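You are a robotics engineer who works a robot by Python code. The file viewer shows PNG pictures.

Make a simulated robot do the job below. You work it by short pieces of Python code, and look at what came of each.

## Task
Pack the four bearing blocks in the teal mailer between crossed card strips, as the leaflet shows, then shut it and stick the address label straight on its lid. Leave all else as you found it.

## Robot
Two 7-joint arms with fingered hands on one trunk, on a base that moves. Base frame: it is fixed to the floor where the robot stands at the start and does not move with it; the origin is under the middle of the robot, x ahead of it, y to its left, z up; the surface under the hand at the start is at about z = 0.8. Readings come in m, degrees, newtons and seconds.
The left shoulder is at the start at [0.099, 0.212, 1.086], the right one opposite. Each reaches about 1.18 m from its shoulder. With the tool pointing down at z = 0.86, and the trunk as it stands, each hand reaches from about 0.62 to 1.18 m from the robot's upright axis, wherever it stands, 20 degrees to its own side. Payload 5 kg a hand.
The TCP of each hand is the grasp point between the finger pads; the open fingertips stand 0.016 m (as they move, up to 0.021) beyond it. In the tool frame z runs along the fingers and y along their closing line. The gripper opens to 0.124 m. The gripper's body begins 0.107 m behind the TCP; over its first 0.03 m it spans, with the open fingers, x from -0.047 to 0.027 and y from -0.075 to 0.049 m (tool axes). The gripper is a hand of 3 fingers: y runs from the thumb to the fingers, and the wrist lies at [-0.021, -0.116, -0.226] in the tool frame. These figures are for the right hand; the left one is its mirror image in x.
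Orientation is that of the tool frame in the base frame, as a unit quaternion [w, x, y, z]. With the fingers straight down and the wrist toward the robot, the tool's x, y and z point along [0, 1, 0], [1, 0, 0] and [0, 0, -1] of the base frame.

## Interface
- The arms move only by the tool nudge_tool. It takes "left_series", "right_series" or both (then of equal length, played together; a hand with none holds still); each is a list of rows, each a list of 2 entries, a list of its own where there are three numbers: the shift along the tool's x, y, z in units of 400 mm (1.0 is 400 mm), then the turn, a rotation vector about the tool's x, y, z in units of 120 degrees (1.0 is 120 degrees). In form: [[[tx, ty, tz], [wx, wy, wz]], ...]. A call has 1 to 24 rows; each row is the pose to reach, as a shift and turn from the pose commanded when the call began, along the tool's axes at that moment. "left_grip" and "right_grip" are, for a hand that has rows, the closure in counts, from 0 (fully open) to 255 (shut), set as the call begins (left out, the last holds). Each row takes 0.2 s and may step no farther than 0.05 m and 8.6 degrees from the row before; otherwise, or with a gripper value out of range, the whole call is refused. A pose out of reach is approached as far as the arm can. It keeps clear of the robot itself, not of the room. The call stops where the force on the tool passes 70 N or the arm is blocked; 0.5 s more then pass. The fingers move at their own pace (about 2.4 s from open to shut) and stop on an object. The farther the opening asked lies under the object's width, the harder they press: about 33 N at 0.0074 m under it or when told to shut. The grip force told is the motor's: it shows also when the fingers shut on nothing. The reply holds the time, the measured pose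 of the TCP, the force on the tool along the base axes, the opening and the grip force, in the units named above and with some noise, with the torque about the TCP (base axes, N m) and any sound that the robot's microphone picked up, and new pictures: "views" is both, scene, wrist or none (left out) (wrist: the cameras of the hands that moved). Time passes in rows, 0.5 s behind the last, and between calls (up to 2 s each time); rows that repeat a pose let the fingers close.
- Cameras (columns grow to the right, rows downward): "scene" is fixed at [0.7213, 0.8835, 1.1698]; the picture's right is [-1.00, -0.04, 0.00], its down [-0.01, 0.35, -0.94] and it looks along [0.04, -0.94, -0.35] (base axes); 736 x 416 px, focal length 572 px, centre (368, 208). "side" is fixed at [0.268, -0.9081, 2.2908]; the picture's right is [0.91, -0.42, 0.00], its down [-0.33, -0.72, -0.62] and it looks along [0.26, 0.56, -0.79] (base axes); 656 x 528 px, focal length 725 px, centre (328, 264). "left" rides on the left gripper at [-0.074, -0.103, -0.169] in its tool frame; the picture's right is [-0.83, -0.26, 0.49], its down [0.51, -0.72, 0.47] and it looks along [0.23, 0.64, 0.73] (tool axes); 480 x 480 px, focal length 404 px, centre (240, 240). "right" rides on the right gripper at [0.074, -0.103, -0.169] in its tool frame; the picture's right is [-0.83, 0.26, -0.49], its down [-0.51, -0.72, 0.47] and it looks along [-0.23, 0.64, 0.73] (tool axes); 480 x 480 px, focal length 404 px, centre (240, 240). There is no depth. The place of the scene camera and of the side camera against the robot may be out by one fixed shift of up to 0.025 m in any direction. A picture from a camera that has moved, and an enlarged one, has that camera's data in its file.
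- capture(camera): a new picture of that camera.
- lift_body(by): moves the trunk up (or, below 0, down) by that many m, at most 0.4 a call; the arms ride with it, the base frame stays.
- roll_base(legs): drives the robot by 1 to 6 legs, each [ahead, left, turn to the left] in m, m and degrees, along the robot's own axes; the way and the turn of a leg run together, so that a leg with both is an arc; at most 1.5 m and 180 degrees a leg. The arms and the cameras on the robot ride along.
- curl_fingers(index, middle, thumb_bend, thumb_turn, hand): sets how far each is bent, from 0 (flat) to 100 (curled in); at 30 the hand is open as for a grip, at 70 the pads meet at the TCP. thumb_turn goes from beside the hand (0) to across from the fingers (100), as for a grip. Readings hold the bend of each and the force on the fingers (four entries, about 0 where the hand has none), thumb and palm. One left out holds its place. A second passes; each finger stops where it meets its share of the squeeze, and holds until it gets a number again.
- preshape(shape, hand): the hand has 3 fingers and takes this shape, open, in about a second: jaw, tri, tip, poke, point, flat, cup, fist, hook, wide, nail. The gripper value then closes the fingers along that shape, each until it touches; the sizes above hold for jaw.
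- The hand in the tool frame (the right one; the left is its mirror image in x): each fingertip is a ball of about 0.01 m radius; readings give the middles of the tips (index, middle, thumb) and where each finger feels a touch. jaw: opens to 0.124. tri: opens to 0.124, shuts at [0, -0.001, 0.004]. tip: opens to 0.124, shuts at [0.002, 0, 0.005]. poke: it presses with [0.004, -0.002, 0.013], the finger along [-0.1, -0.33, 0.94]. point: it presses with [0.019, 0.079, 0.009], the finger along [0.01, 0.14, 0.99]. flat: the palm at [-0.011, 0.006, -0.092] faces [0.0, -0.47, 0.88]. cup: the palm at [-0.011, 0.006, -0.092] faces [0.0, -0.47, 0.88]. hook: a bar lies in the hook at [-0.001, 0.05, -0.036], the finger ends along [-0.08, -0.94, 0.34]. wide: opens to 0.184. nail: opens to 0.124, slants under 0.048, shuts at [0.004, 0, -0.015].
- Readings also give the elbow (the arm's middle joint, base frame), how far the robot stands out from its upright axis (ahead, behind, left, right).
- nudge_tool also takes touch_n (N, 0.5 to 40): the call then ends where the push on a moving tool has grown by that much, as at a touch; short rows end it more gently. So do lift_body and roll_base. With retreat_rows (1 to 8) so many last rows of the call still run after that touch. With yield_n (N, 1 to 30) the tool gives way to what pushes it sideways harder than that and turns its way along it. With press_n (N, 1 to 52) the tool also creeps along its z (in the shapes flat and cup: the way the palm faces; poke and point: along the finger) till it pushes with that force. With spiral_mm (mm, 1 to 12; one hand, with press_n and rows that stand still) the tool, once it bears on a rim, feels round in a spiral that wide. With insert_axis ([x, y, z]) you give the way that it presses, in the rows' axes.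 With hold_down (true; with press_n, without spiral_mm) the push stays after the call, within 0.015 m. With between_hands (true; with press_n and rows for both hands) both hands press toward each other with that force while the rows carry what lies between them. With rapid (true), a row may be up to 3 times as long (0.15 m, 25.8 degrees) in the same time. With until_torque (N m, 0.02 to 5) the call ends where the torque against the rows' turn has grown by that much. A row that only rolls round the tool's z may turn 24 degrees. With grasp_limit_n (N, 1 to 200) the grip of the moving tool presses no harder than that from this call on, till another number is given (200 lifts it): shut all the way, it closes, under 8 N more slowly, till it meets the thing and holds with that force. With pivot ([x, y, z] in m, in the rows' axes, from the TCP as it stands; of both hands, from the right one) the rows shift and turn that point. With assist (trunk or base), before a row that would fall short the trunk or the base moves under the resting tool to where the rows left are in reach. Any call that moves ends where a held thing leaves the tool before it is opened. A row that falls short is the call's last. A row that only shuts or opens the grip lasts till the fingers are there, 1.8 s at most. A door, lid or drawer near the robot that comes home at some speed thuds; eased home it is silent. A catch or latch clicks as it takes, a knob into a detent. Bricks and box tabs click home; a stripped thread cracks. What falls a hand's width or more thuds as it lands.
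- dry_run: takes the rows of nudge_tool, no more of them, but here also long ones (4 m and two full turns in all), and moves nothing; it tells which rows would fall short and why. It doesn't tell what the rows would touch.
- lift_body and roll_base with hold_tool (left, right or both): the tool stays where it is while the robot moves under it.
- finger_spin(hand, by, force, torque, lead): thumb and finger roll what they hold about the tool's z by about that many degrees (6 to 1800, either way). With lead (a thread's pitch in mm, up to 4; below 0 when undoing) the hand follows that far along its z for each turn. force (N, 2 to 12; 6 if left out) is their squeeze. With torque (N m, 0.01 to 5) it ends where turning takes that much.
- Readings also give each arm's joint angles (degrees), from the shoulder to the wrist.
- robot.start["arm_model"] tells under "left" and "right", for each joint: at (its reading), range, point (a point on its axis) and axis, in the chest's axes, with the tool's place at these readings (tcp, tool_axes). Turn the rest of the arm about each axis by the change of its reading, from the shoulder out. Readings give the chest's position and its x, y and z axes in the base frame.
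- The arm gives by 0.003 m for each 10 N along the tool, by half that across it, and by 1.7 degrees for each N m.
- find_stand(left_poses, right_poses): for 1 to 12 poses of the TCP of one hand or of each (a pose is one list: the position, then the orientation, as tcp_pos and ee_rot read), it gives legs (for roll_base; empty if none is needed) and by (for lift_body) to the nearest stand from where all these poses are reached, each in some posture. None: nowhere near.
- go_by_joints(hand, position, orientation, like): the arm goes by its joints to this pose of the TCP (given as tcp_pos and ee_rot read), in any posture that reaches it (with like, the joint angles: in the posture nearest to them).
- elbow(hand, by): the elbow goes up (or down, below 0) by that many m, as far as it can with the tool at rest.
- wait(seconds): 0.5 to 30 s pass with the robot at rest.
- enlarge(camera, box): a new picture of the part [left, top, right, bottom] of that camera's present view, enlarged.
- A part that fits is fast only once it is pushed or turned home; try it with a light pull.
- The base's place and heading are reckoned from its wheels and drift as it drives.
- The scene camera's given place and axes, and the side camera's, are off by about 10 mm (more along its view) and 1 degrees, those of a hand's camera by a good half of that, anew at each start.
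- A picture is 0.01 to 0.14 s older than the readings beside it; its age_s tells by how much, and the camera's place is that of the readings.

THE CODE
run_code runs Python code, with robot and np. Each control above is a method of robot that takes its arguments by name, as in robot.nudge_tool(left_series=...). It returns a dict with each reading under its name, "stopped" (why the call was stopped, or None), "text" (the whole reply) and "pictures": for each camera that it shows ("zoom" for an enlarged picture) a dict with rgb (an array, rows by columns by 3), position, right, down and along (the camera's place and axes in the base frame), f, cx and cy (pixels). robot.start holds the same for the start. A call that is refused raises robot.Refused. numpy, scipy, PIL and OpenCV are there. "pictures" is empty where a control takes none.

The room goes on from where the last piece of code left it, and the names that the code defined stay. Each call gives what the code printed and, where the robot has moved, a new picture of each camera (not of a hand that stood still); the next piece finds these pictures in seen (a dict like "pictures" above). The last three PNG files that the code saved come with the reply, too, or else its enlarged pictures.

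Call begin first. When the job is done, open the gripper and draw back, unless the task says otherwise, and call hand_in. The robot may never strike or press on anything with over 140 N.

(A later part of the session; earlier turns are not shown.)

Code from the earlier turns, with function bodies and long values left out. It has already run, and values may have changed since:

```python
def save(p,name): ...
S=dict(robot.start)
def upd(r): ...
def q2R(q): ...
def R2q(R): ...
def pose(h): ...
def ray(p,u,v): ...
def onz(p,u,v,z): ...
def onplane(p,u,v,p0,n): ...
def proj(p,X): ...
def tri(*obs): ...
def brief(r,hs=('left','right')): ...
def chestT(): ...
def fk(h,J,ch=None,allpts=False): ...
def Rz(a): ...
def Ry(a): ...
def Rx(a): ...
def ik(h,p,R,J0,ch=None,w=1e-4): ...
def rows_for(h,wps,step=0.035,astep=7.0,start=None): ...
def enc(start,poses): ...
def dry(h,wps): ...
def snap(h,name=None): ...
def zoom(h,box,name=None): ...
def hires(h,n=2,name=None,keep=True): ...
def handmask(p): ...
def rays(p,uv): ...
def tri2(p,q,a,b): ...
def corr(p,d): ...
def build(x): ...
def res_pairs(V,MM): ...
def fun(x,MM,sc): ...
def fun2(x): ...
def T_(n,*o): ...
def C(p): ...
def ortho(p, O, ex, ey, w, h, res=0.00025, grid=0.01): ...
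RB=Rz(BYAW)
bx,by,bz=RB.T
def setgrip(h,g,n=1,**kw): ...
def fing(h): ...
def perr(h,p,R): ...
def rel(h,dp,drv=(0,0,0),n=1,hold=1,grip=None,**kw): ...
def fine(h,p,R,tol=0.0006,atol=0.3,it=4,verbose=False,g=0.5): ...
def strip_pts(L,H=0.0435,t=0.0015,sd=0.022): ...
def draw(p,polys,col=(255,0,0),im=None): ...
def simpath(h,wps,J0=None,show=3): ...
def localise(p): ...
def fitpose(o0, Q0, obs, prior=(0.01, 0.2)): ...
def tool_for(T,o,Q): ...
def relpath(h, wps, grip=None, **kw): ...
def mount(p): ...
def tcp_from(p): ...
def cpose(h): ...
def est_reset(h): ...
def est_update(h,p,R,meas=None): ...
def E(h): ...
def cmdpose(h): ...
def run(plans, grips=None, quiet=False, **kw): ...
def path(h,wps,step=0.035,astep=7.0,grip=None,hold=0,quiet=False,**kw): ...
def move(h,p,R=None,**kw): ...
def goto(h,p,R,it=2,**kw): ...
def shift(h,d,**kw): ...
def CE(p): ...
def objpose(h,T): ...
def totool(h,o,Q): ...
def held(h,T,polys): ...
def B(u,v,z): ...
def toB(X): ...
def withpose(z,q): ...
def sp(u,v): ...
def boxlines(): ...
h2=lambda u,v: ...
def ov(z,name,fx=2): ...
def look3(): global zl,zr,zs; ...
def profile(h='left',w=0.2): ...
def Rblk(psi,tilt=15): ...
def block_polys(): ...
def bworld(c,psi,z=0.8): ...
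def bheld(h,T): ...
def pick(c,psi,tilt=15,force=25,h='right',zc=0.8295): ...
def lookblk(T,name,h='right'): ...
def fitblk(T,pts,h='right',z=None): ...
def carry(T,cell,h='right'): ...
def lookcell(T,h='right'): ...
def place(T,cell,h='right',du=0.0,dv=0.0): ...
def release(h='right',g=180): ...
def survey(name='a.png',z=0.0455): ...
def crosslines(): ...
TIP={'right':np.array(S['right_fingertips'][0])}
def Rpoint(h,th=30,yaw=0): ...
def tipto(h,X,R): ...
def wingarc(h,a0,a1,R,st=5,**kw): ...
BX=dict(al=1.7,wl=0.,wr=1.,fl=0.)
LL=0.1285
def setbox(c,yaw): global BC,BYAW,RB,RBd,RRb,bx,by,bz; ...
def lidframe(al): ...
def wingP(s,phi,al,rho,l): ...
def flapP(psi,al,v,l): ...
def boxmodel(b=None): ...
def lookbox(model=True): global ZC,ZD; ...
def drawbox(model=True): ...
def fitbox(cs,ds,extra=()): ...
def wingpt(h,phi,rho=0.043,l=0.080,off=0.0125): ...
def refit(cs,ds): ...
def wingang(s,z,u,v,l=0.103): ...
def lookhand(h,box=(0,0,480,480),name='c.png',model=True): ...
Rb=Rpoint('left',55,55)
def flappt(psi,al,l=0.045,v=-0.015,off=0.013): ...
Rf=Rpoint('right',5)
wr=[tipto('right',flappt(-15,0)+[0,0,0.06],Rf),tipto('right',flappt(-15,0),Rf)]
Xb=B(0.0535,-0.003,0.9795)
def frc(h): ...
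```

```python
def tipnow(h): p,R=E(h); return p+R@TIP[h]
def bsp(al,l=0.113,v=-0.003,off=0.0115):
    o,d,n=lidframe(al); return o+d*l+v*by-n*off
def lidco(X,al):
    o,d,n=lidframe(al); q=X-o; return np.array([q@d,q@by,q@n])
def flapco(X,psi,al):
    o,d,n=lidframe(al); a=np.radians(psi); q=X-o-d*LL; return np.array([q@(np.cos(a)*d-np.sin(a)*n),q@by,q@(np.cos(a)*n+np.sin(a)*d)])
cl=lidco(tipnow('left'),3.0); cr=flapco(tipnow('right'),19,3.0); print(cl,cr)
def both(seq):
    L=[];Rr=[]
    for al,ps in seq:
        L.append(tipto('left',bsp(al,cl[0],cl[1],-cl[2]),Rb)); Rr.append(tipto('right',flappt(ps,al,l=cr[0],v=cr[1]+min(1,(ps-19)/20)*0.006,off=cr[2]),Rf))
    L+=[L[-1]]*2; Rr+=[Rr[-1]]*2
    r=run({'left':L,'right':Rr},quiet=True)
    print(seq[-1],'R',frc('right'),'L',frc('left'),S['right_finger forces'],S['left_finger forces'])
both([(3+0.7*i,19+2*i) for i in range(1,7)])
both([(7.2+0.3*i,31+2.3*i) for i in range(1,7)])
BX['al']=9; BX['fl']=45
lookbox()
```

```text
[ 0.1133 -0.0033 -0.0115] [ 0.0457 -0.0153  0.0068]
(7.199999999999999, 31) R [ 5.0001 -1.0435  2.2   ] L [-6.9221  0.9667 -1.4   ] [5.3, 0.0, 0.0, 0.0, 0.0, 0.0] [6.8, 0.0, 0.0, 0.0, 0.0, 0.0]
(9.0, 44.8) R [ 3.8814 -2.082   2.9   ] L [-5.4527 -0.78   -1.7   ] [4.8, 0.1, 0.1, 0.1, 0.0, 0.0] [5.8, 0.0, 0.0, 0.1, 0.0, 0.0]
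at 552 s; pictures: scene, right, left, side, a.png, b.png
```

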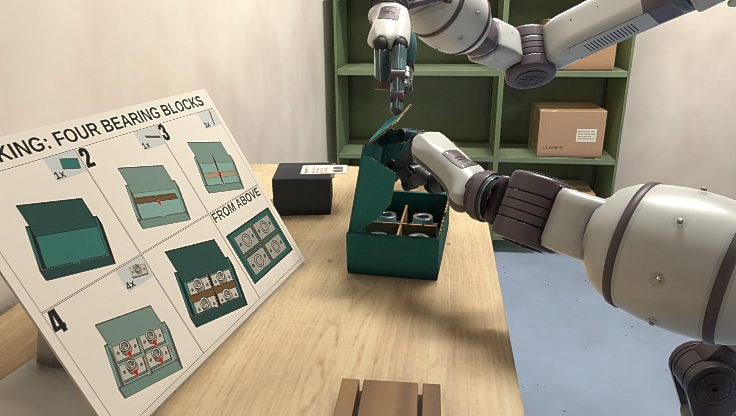

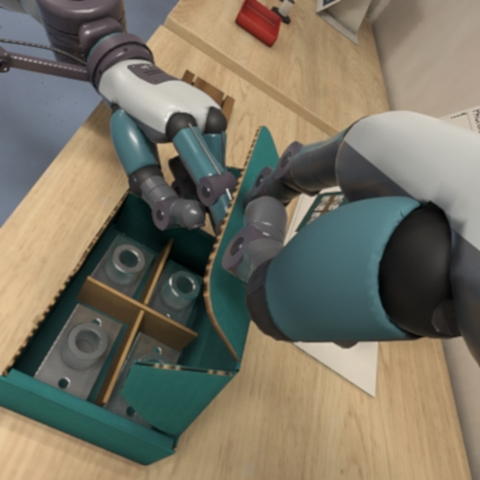

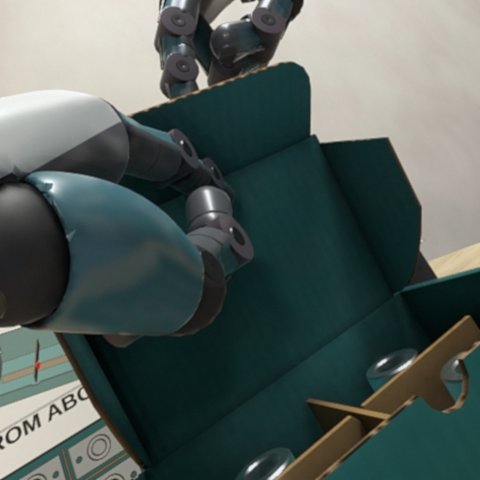

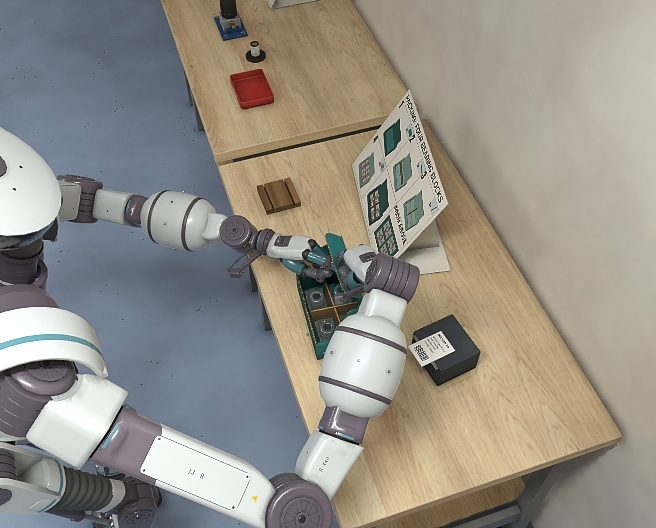

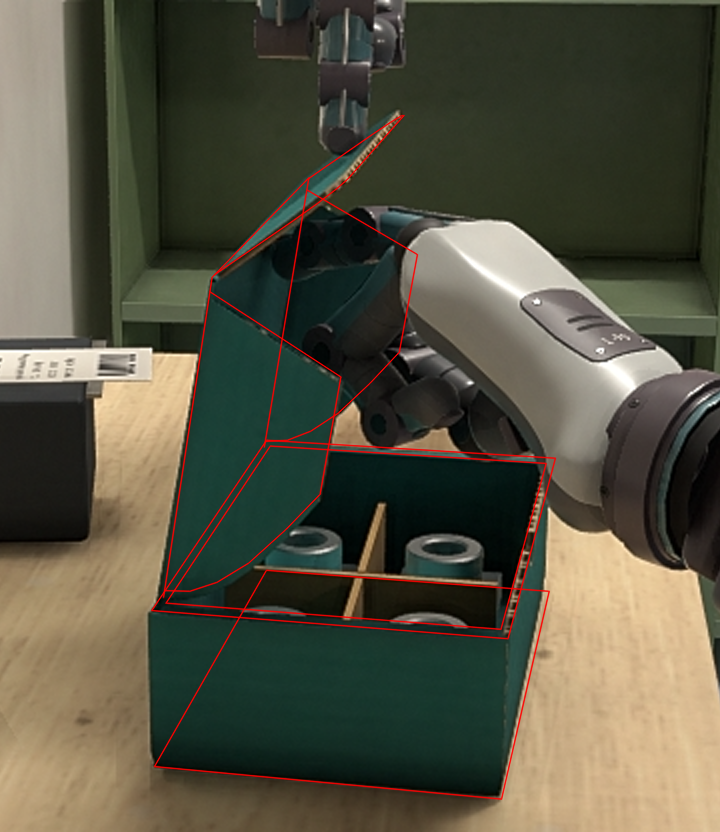

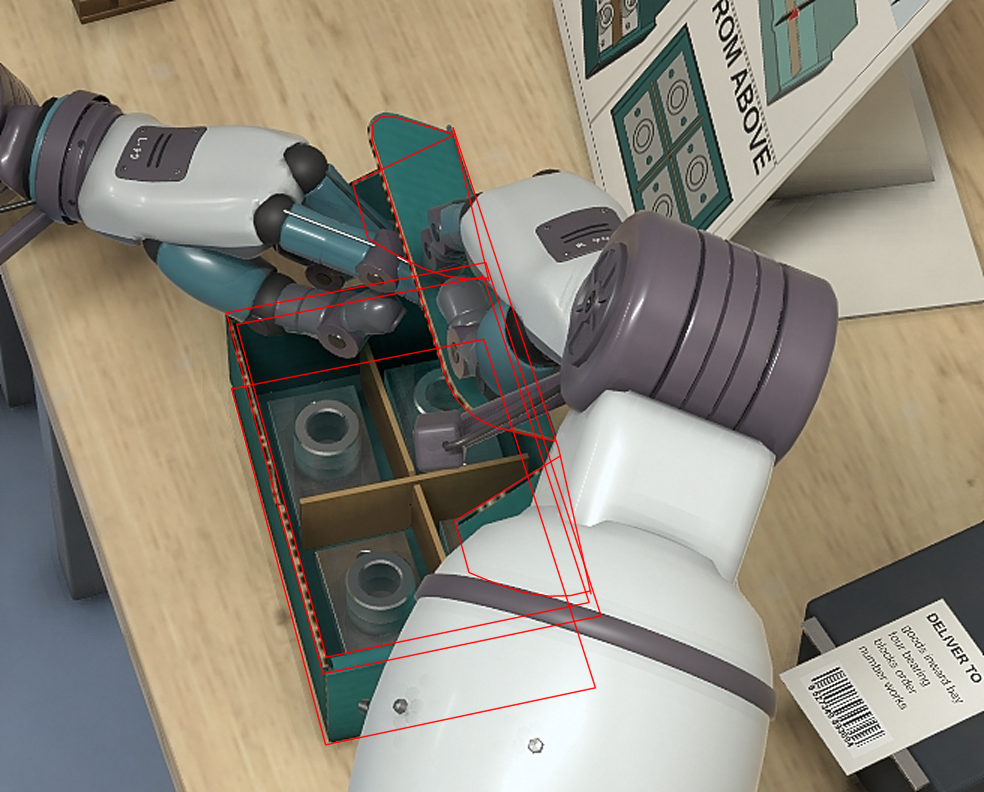

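```python
def both2(seq):
    L=[];Rr=[]
    for al,ps,l,off in seq:
        L.append(tipto('left',bsp(al,l,cl[1],-cl[2]),Rb)); Rr.append(tipto('right',flappt(ps,al,l=0.0445,v=-0.012,off=off),Rf))
    L+=[L[-1]]*2; Rr+=[Rr[-1]]*2
    r=run({'left':L,'right':Rr},quiet=True)
    print(seq[-1],'R',frc('right'),'L',frc('left'),S['right_finger forces'],S['left_finger forces'])
both2([(9+0.2*i,45+2*i,0.113-0.001*i,0.007+0.0002*i) for i in range(1,7)])
both2([(10.2+0.2*i,57+2*i,0.107-0.001*i,0.0082+0.0002*i) for i in range(1,7)])
both2([(11.4+0.1*i,69+1.8*i,0.101-0.001*i,0.0094+0.0001*i) for i in range(1,7)])
BX['al']=12; BX['fl']=80
lookbox()
```

```text
(10.2, 57, 0.107, 0.0082) R [1.6885 2.2736 3.9   ] L [-4.1578 -0.1142 -0.5   ] [4.4, 0.0, 0.0, 0.1, 0.0, 0.0] [3.8, 0.1, 0.0, 0.0, 0.0, 0.1]
(11.399999999999999, 69, 0.10099999999999999, 0.0094) R [3.4912 0.3893 4.8   ] L [-4.843   1.2788 -0.8   ] [4.2, 0.0, 0.0, 0.0, 0.0, 0.0] [4.4, 0.1, 0.0, 0.0, 0.1, 0.1]
(12.0, 79.8, 0.095, 0.01) R [ 1.9989 -1.8451  3.7   ] L [-4.0202  0.2191 -0.5   ] [4.2, 0.0, 0.0, 0.1, 0.0, 0.0] [4.2, 0.0, 0.1, 0.0, 0.0, 0.0]
at 558 s; pictures: scene, right, left, side, a.png, b.png
```

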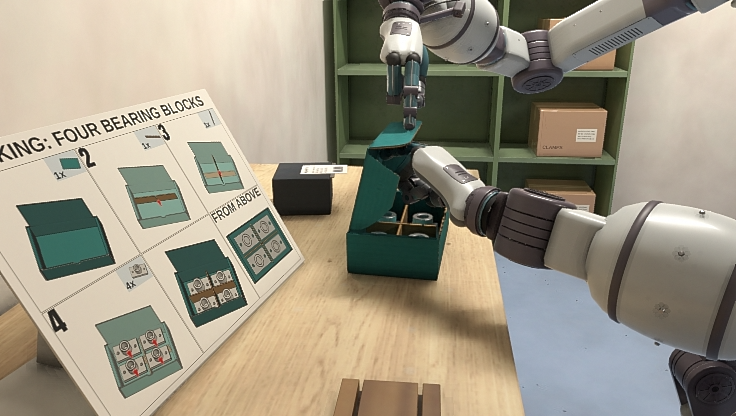

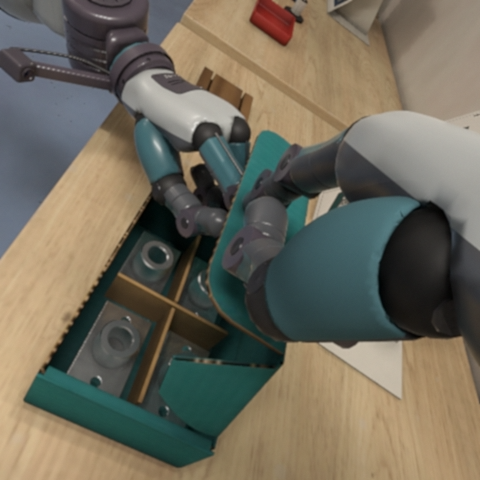

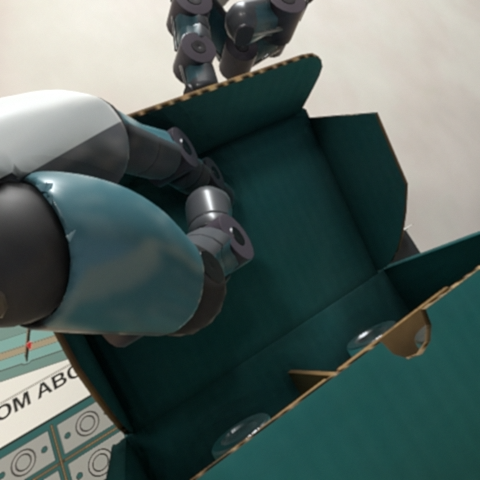

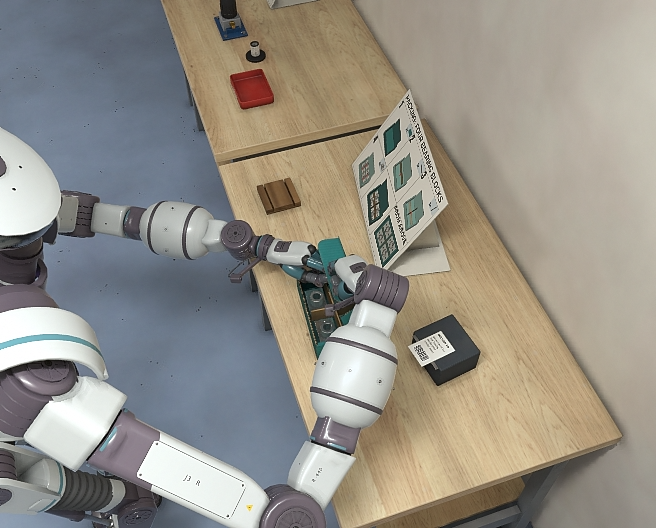

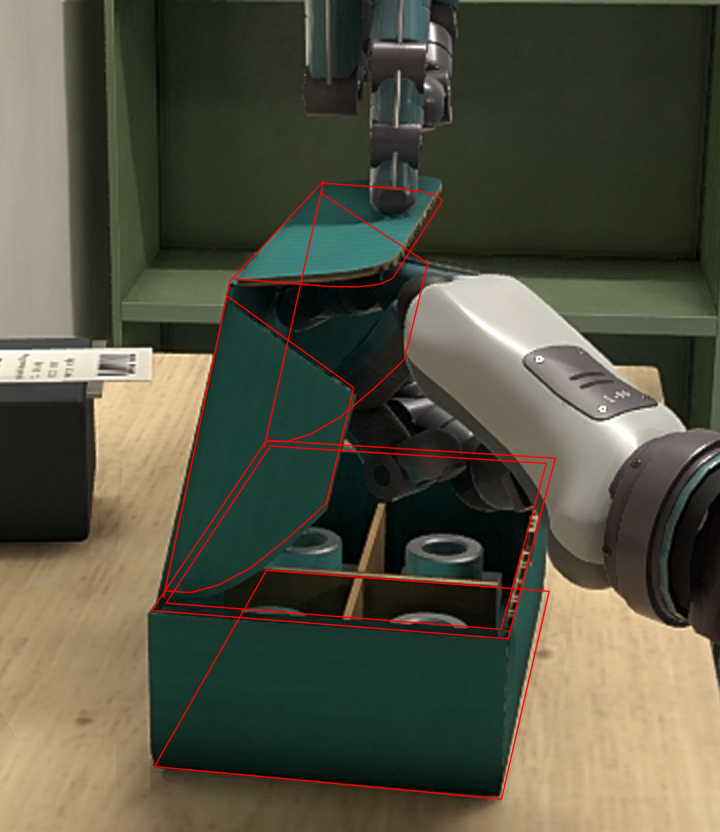

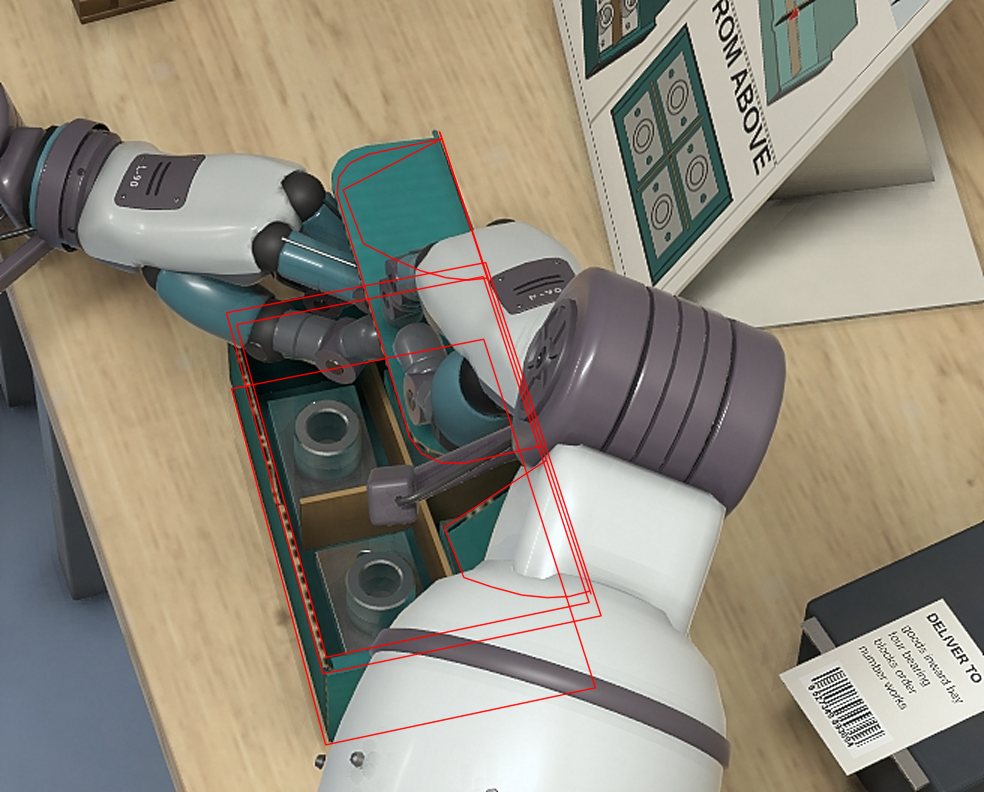

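```python
X0=tipnow('left'); dirb=-0.82*bx+0.57*by
r=path('left',[tipto('left',X0+0.012*dirb,Rb)],step=0.002,hold=1)
print('R',frc('right'),S['right_finger forces'],S['left_finger forces'])
r=path('left',[tipto('left',X0+0.10*dirb,Rb)],step=0.015,hold=2)
print('R',frc('right'),S['right_finger forces'],S['left_finger forces'])
BX['fl']=75
lookbox()
```

```text
t=559.4 stopped=None
left: p=[0.6905 0.0461 0.8935] q=[0.428 0.82  0.337 0.175] F=[-0.3, -0.2, -0.4] w=0.119 gf=0.0 J=[36.1, 40.3, -36.3, 109.2, 112.7, -5.7, -72.1] elb=[0.1751, 0.5049, 0.9258]
R [-0.7854 -1.176   2.3   ] [3.0, 0.1, 0.0, 0.0, 0.0, 0.0] [0.0, 0.1, 0.0, 0.0, 0.0, 0.1]
t=561.4 stopped=None
left: p=[0.6309 0.1086 0.8936] q=[0.428 0.82  0.338 0.176] F=[0.8, 0.0, 0.2] w=0.119 gf=0.0 J=[21.2, 41.2, -21.0, 115.5, 115.5, -13.7, -77.2] elb=[0.0836, 0.5185, 0.9166]
R [-0.805 -1.078  4.1  ] [3.3, 0.0, 0.0, 0.0, 0.1, 0.0] [0.0, 0.1, 0.0, 0.0, 0.1, 0.1]
at 561 s; pictures: scene, right, left, side, a.png, b.png
```

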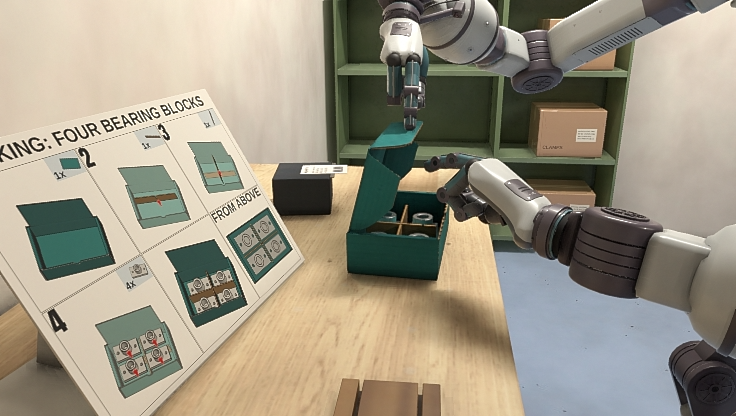

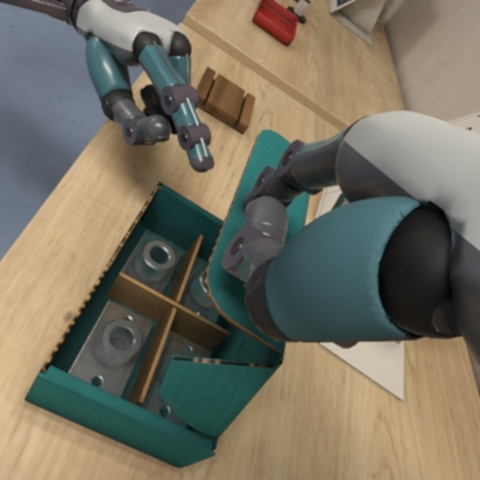

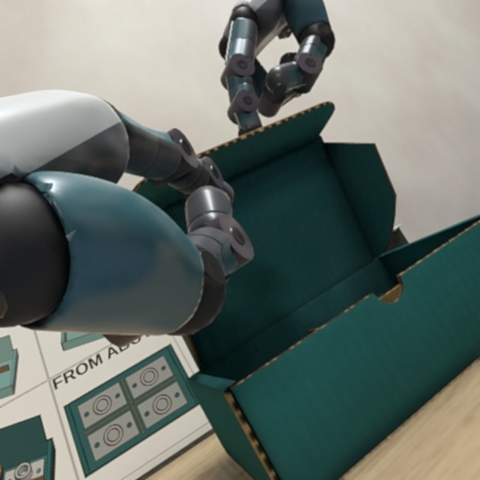

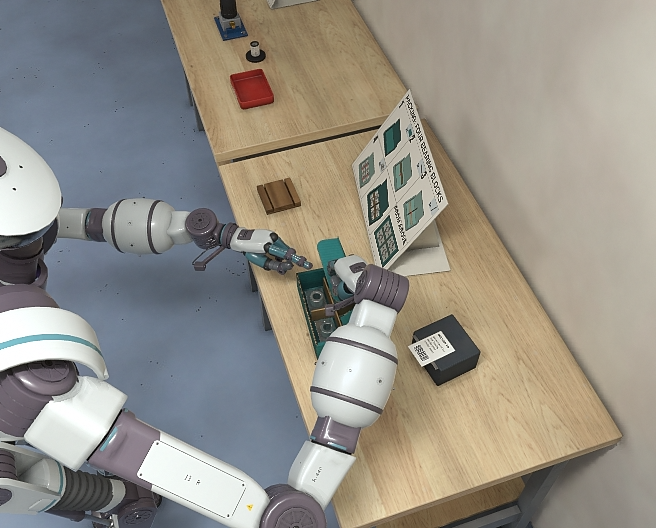

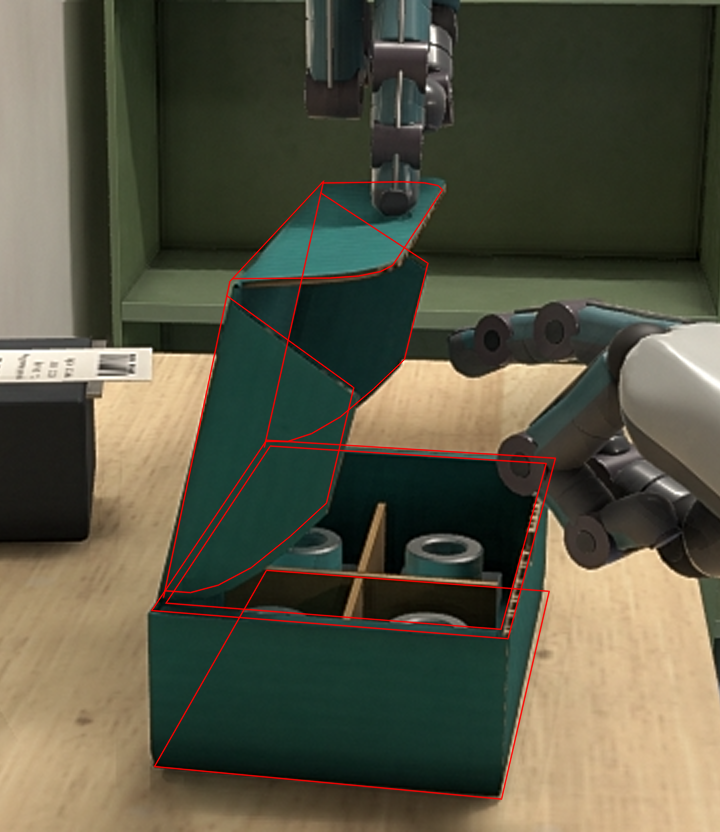

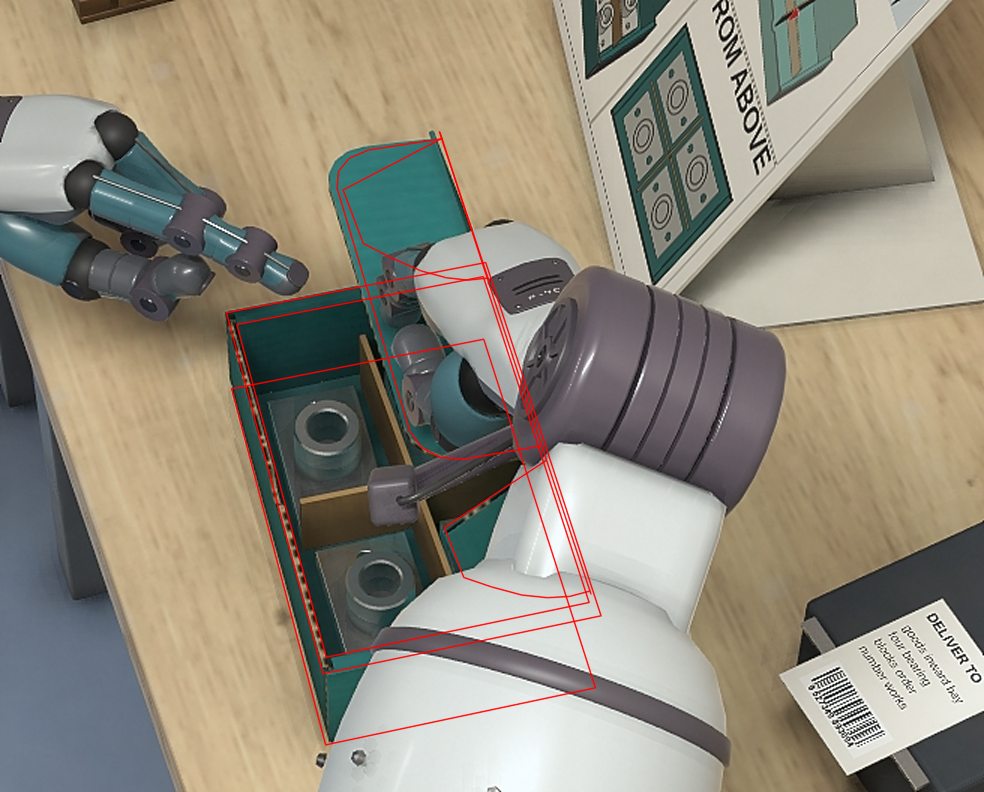

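```python
refit(dict(TBL=(150,610),BFL=(499,795),BBL=(153,765),TFL=(504,637)),dict(TFL=(226,312),TFR=(326,674),BFR=(329,742)))
BX['al']=12.8; BX['fl']=74
print(flapco(tipnow('right'),74,12.8))
def Rg(h,g,th=5,yaw=0): return RB@Ry(-g)@RB.T@Rpoint(h,th,yaw)
def lidpt(al,l=0.105,v=0.04,off=0.012):
    o,d,n=lidframe(al); return o+d*l+v*by+n*off
w=[tipto('right',flappt(104,15,0.043,-0.015,0.010),Rg('right',10)),tipto('right',flappt(100,45,0.040,-0.015,0.010),Rg('right',25)),tipto('right',flappt(104,66,0.037,-0.015,0.010),Rg('right',30))]
dry('right',w)
for p,R in w: print(toB(p+R@TIP['right']))
Rlp=Rg('left',-10,15)
w2=[tipto('left',tipnow('left')+np.array([0,0.05,0.08]),Rb),tipto('left',B(-0.02,0.16,1.06),Rg('left',0,30,20)),tipto('left',lidpt(45,v=0.05,off=0.04),Rlp),tipto('left',lidpt(90,v=0.04),Rlp)]
dry('left',w2)
print(simpath('left',w2)); print(simpath('right',w))
```

```text
box [  0.685    0.001  -11.0934] was [0.6839 0.0012] -11.26256865422826 [-0.2  0.3  0.2  1.5 -0.3  0.7  0.7  0.5  1.1  0.3  0.1 -0.3 -0.2  1.2]
[ 0.0442 -0.012   0.0065]
every row is in reach
right fingertips at the last pose, as now bent (base frame): [[0.617, 0.0, 0.885], [0.596, -0.089, 0.954], [0.59, -0.039, 0.908]]
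[-0.0097 -0.015   0.9785]
[-0.056  -0.015   0.9303]
[-0.0677 -0.015   0.8841]
every row is in reach
left fingertips at the last pose, as now bent (base frame): [[0.654, 0.047, 0.878], [0.713, 0.14, 0.917], [0.663, 0.094, 0.9]]
0 [0.6309 0.1252 0.9203] [ 22.  45. -21. 118. 116. -12. -74.] 0.0 [0.0873 0.5427 0.9399]
3 [0.643  0.1705 0.9815] [ 29.  56. -20. 118. 120. -19. -66.] 0.0 [0.1213 0.5997 1.0109]
6 [0.6795 0.2069 1.0054] [ 49.  57. -27. 104. 121. -48. -63.] 0.0 [0.2109 0.6019 1.0522]
9 [0.7137 0.2026 1.0024] [ 68.  48. -38.  89. 117. -73. -63.] 0.0 [0.3173 0.5536 1.0708]
12 [0.7432 0.1168 0.9459] [ 80.  33. -51.  72. 110. -89. -66.] 0.0 [0.423  0.4461 1.08  ]
15 [0.6833 0.1183 0.8554] [ 71.  36. -51.  79. 108. -82. -68.] 0.0 [0.3724 0.4736 1.0347]
[ 70.8387  36.4854 -51.4959  79.1829 107.9464 -82.4525 -67.955 ]
0 [ 0.6782 -0.0899  0.985 ] [ 70.  41. -42. 107.  81. -74. -33.] 0.0 [ 0.3517 -0.5075  1.0475]
3 [ 0.6318 -0.0826  0.9322] [ 57.  46. -44. 123.  57. -61. -31.] 0.0 [ 0.2783 -0.541   1.0147]
5 [ 0.6201 -0.0803  0.8877] [ 51.  47. -45. 125.  48. -55. -32.] 0.0 [ 0.2473 -0.5434  0.995 ]
[ 51.4846  46.8546 -45.1154 124.6385  48.1647 -54.7894 -32.2911]
at 561 s; pictures: scene, side
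```

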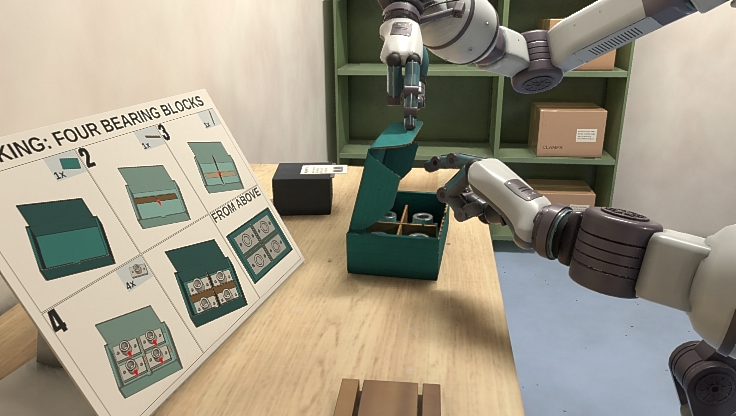

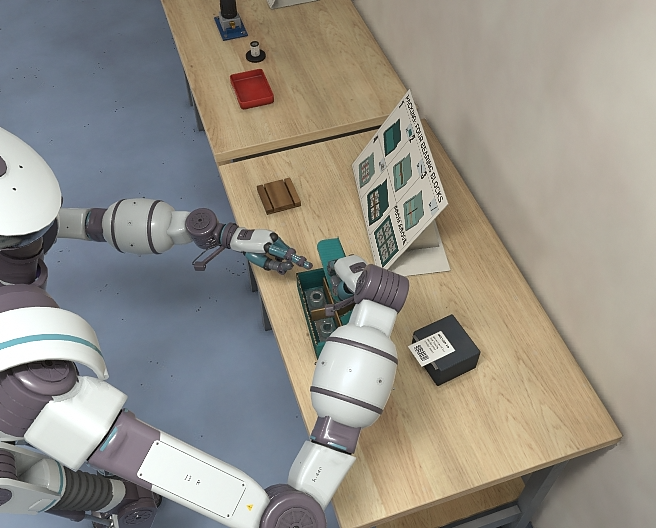

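```python
def rseq(seq,hold=2):
    ps=[tipto('right',flappt(psi,al,l,-0.012,off),Rg('right',g)) for al,psi,l,off,g in seq]
    r=run({'right':ps+[ps[-1]]*hold},quiet=True)
    print(np.round(seq[-1],4),'R',frc('right'),S['right_finger forces'],r['stopped'],[l for l in r['text'].split('\n') if 'sound' in l])
def lin(a,b,n): return [tuple(np.array(a)+(np.array(b)-np.array(a))*i/n) for i in range(1,n+1)]
a0=(12.8,74,0.0442,0.0065,0); a1=(14,90,0.043,0.0065,8); a2=(15,104,0.042,0.0065,16)
rseq(lin(a0,a1,6)); rseq(lin(a1,a2,6))
BX['al']=15; BX['fl']=104
lookbox()
```

```text
[14.     90.      0.043   0.0065  8.    ] R [-0.9509 -1.9172  3.    ] [3.9, 0.0, 0.1, 0.1, 0.0, 0.0] None []
[ 15.     104.       0.042    0.0065  16.    ] R [-1.3385 -0.9739  3.7   ] [4.0, 0.1, 0.0, 0.1, 0.0, 0.0] None []
at 565 s; pictures: scene, right, side, a.png, b.png
```

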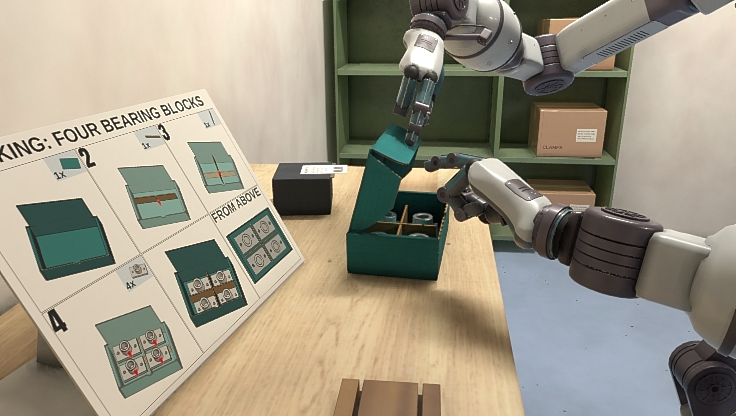

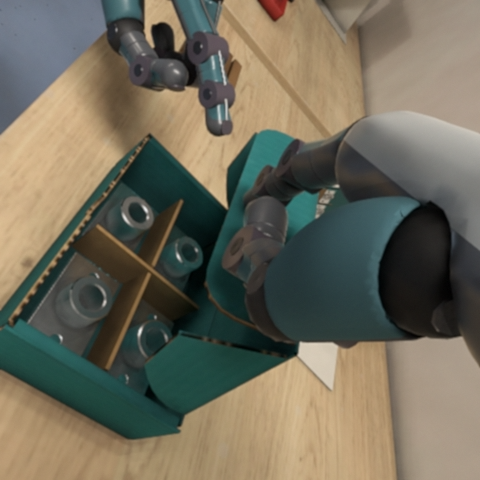

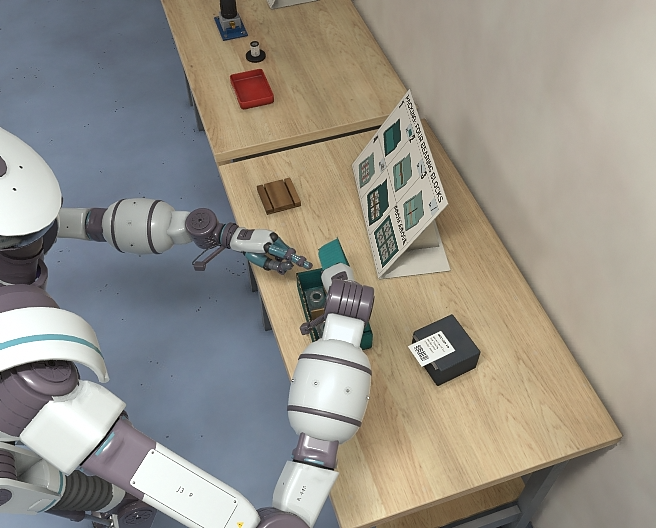

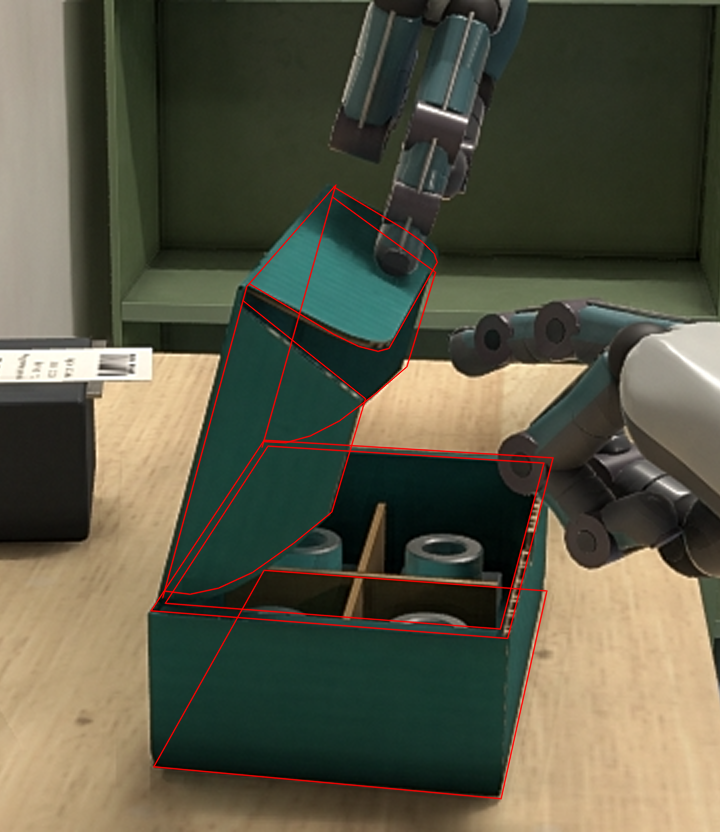

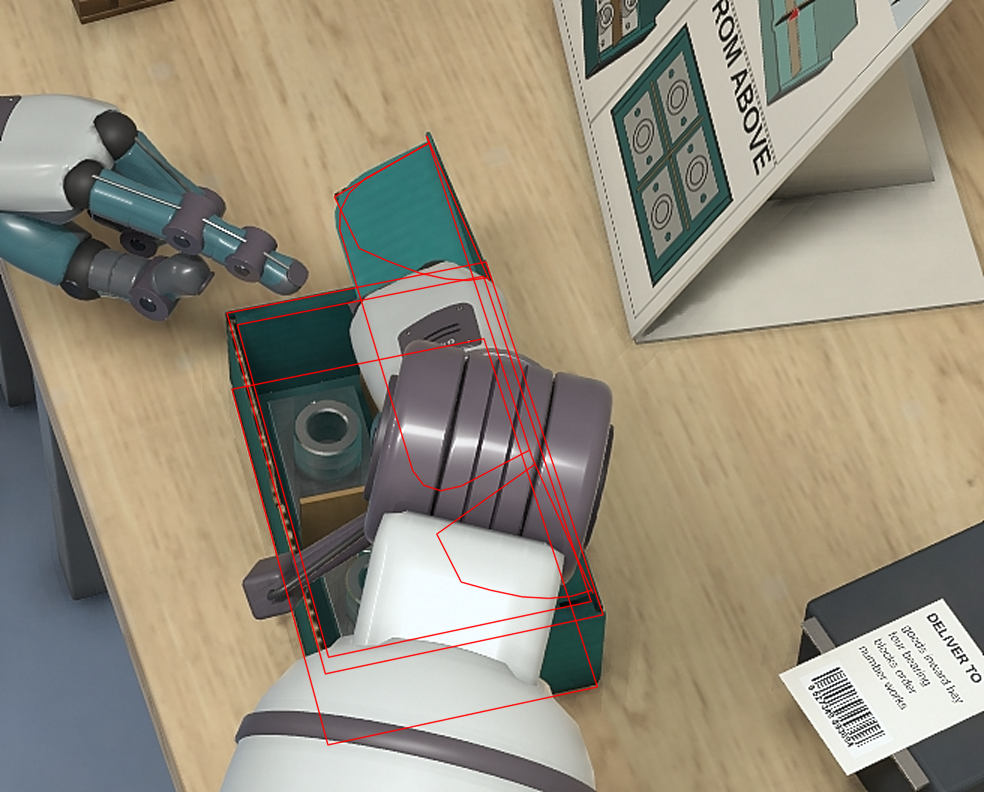

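```python
X0=tipnow('left')
w2=[tipto('left',X0-0.02*bx+0.05*by+0.02*bz,Rb),tipto('left',B(-0.05,0.16,1.03),Rg('left',10,40,35)),tipto('left',B(0.0,0.15,1.03),Rlp)]
r=path('left',w2,step=0.03,astep=6)
a3=(27,100,0.041,0.0065,22); a4=(40,97,0.0395,0.0065,26)
rseq(lin(a2,a3,8)); 
BX['al']=27; BX['fl']=100
lookbox()
```

```text
t=568.6 stopped=None
left: p=[0.7402 0.2204 1.0071] q=[ 0.12   0.984 -0.083 -0.098] F=[0.8, -0.1, 0.7] w=0.119 gf=0.2 J=[81.4, 38.4, -44.3, 71.2, 111.6, -97.7, -66.5] elb=[0.4027, 0.4886, 1.1034]
[ 27.     100.       0.041    0.0065  22.    ] R [-0.8451 -0.3684  0.    ] [0.0, 0.0, 0.1, 0.0, 0.0, 0.1] None []
at 571 s; pictures: scene, right, left, side, a.png, b.png
```

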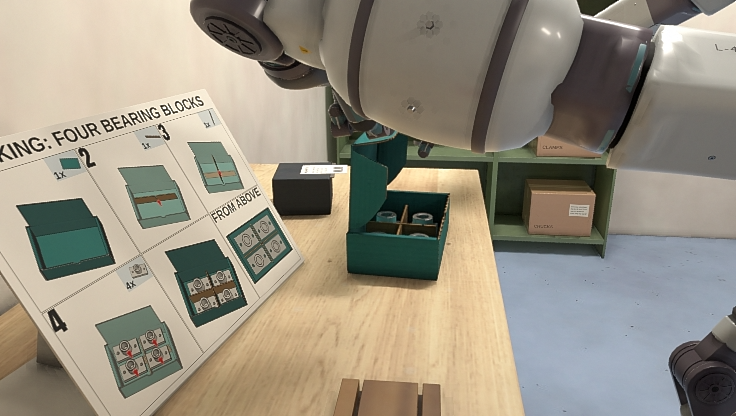

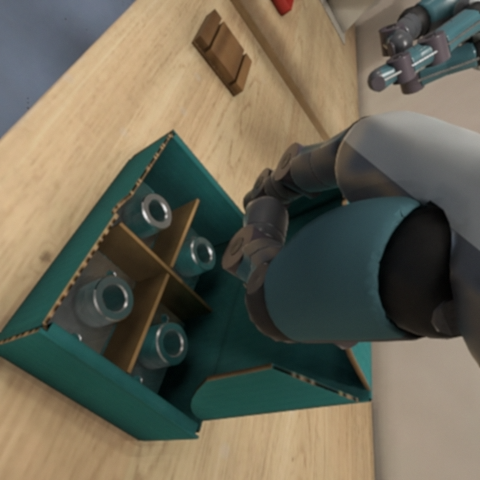

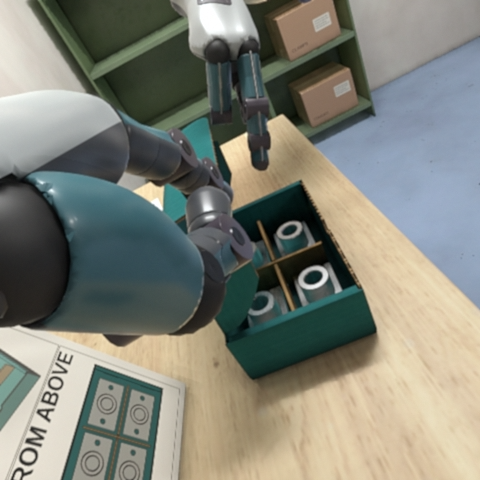

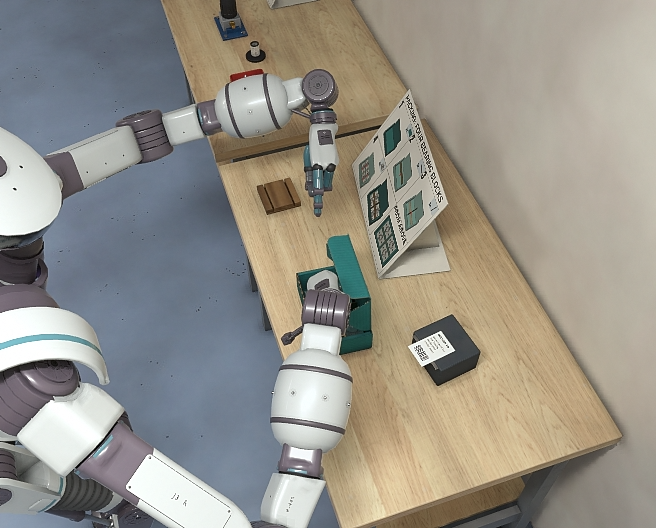

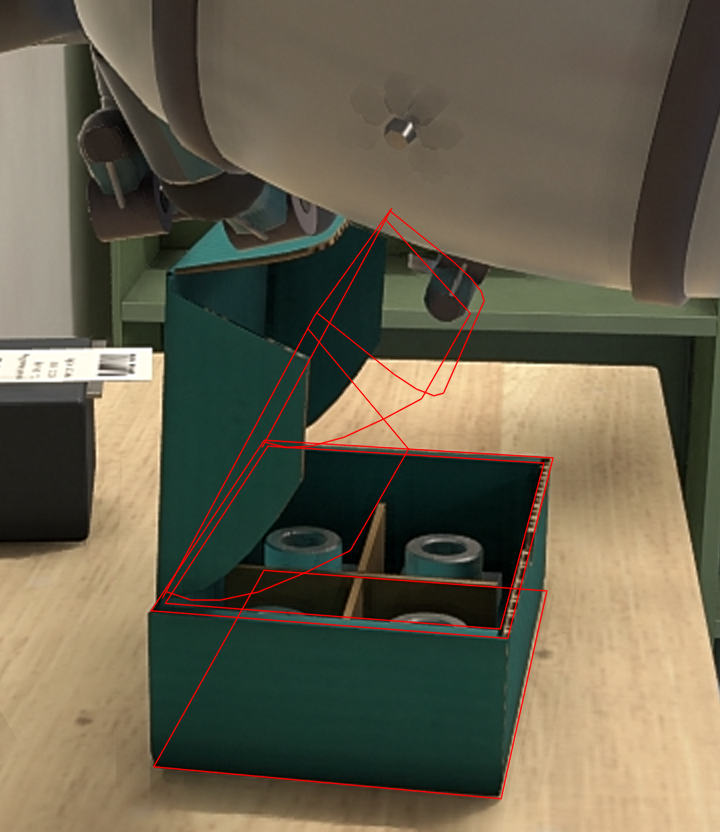

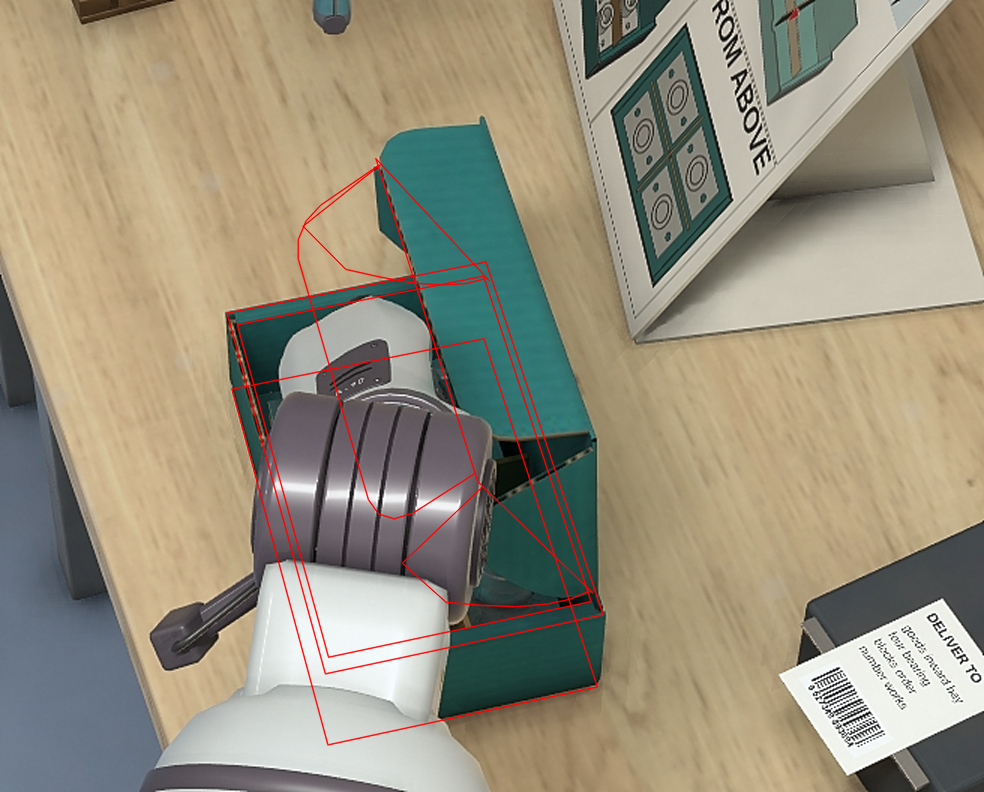

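```python
BX['al']=2.0; BX['fl']=73
X0=tipnow('right')
Rr30=Rg('right',30)
r=path('right',[tipto('right',X0-0.05*bx,Rr30),tipto('right',B(-0.10,-0.03,0.90),Rr30),tipto('right',B(-0.088,-0.03,0.850),Rr30)],step=0.02)
r=upd(robot.elbow(hand='left',by=0.10)); brief(r,('left',))
Rlp=Rg('left',-10,10)
r=path('left',[tipto('left',B(0.06,0.12,1.04),Rlp),tipto('left',B(0.09,0.03,1.03),Rlp),tipto('left',lidpt(2,0.112,0.025,0.022),Rlp)],step=0.025)
lookbox()
```

```text
t=573.2 stopped=None
right: p=[ 0.5988 -0.0914  0.8532] q=[0.262 0.082 0.961 0.016] F=[-0.6, 0.6, 0.5] w=0.0 gf=0.1 J=[48.5, 49.9, -47.5, 125.5, 45.1, -49.9, -31.1] elb=[0.222, -0.5608, 1.0013]
t=574.6 stopped=None
left: p=[0.74   0.2203 1.0066] q=[ 0.12   0.984 -0.083 -0.098] F=[0.0, -0.6, -0.6] w=0.119 gf=0.1 J=[98.9, 45.6, -78.4, 71.2, 132.8, -84.1, -74.9] elb=[0.4108, 0.5263, 1.2067]
t=577.0 stopped=None
left: p=[0.8038 0.0805 0.9631] q=[ 0.079  0.989 -0.088 -0.095] F=[0.2, 0.5, -1.0] w=0.119 gf=0.0 J=[99.9, 28.2, -81.0, 58.4, 126.7, -80.6, -72.8] elb=[0.4896, 0.4065, 1.1908]
at 577 s; pictures: scene, right, left, side, a.png, b.png
```

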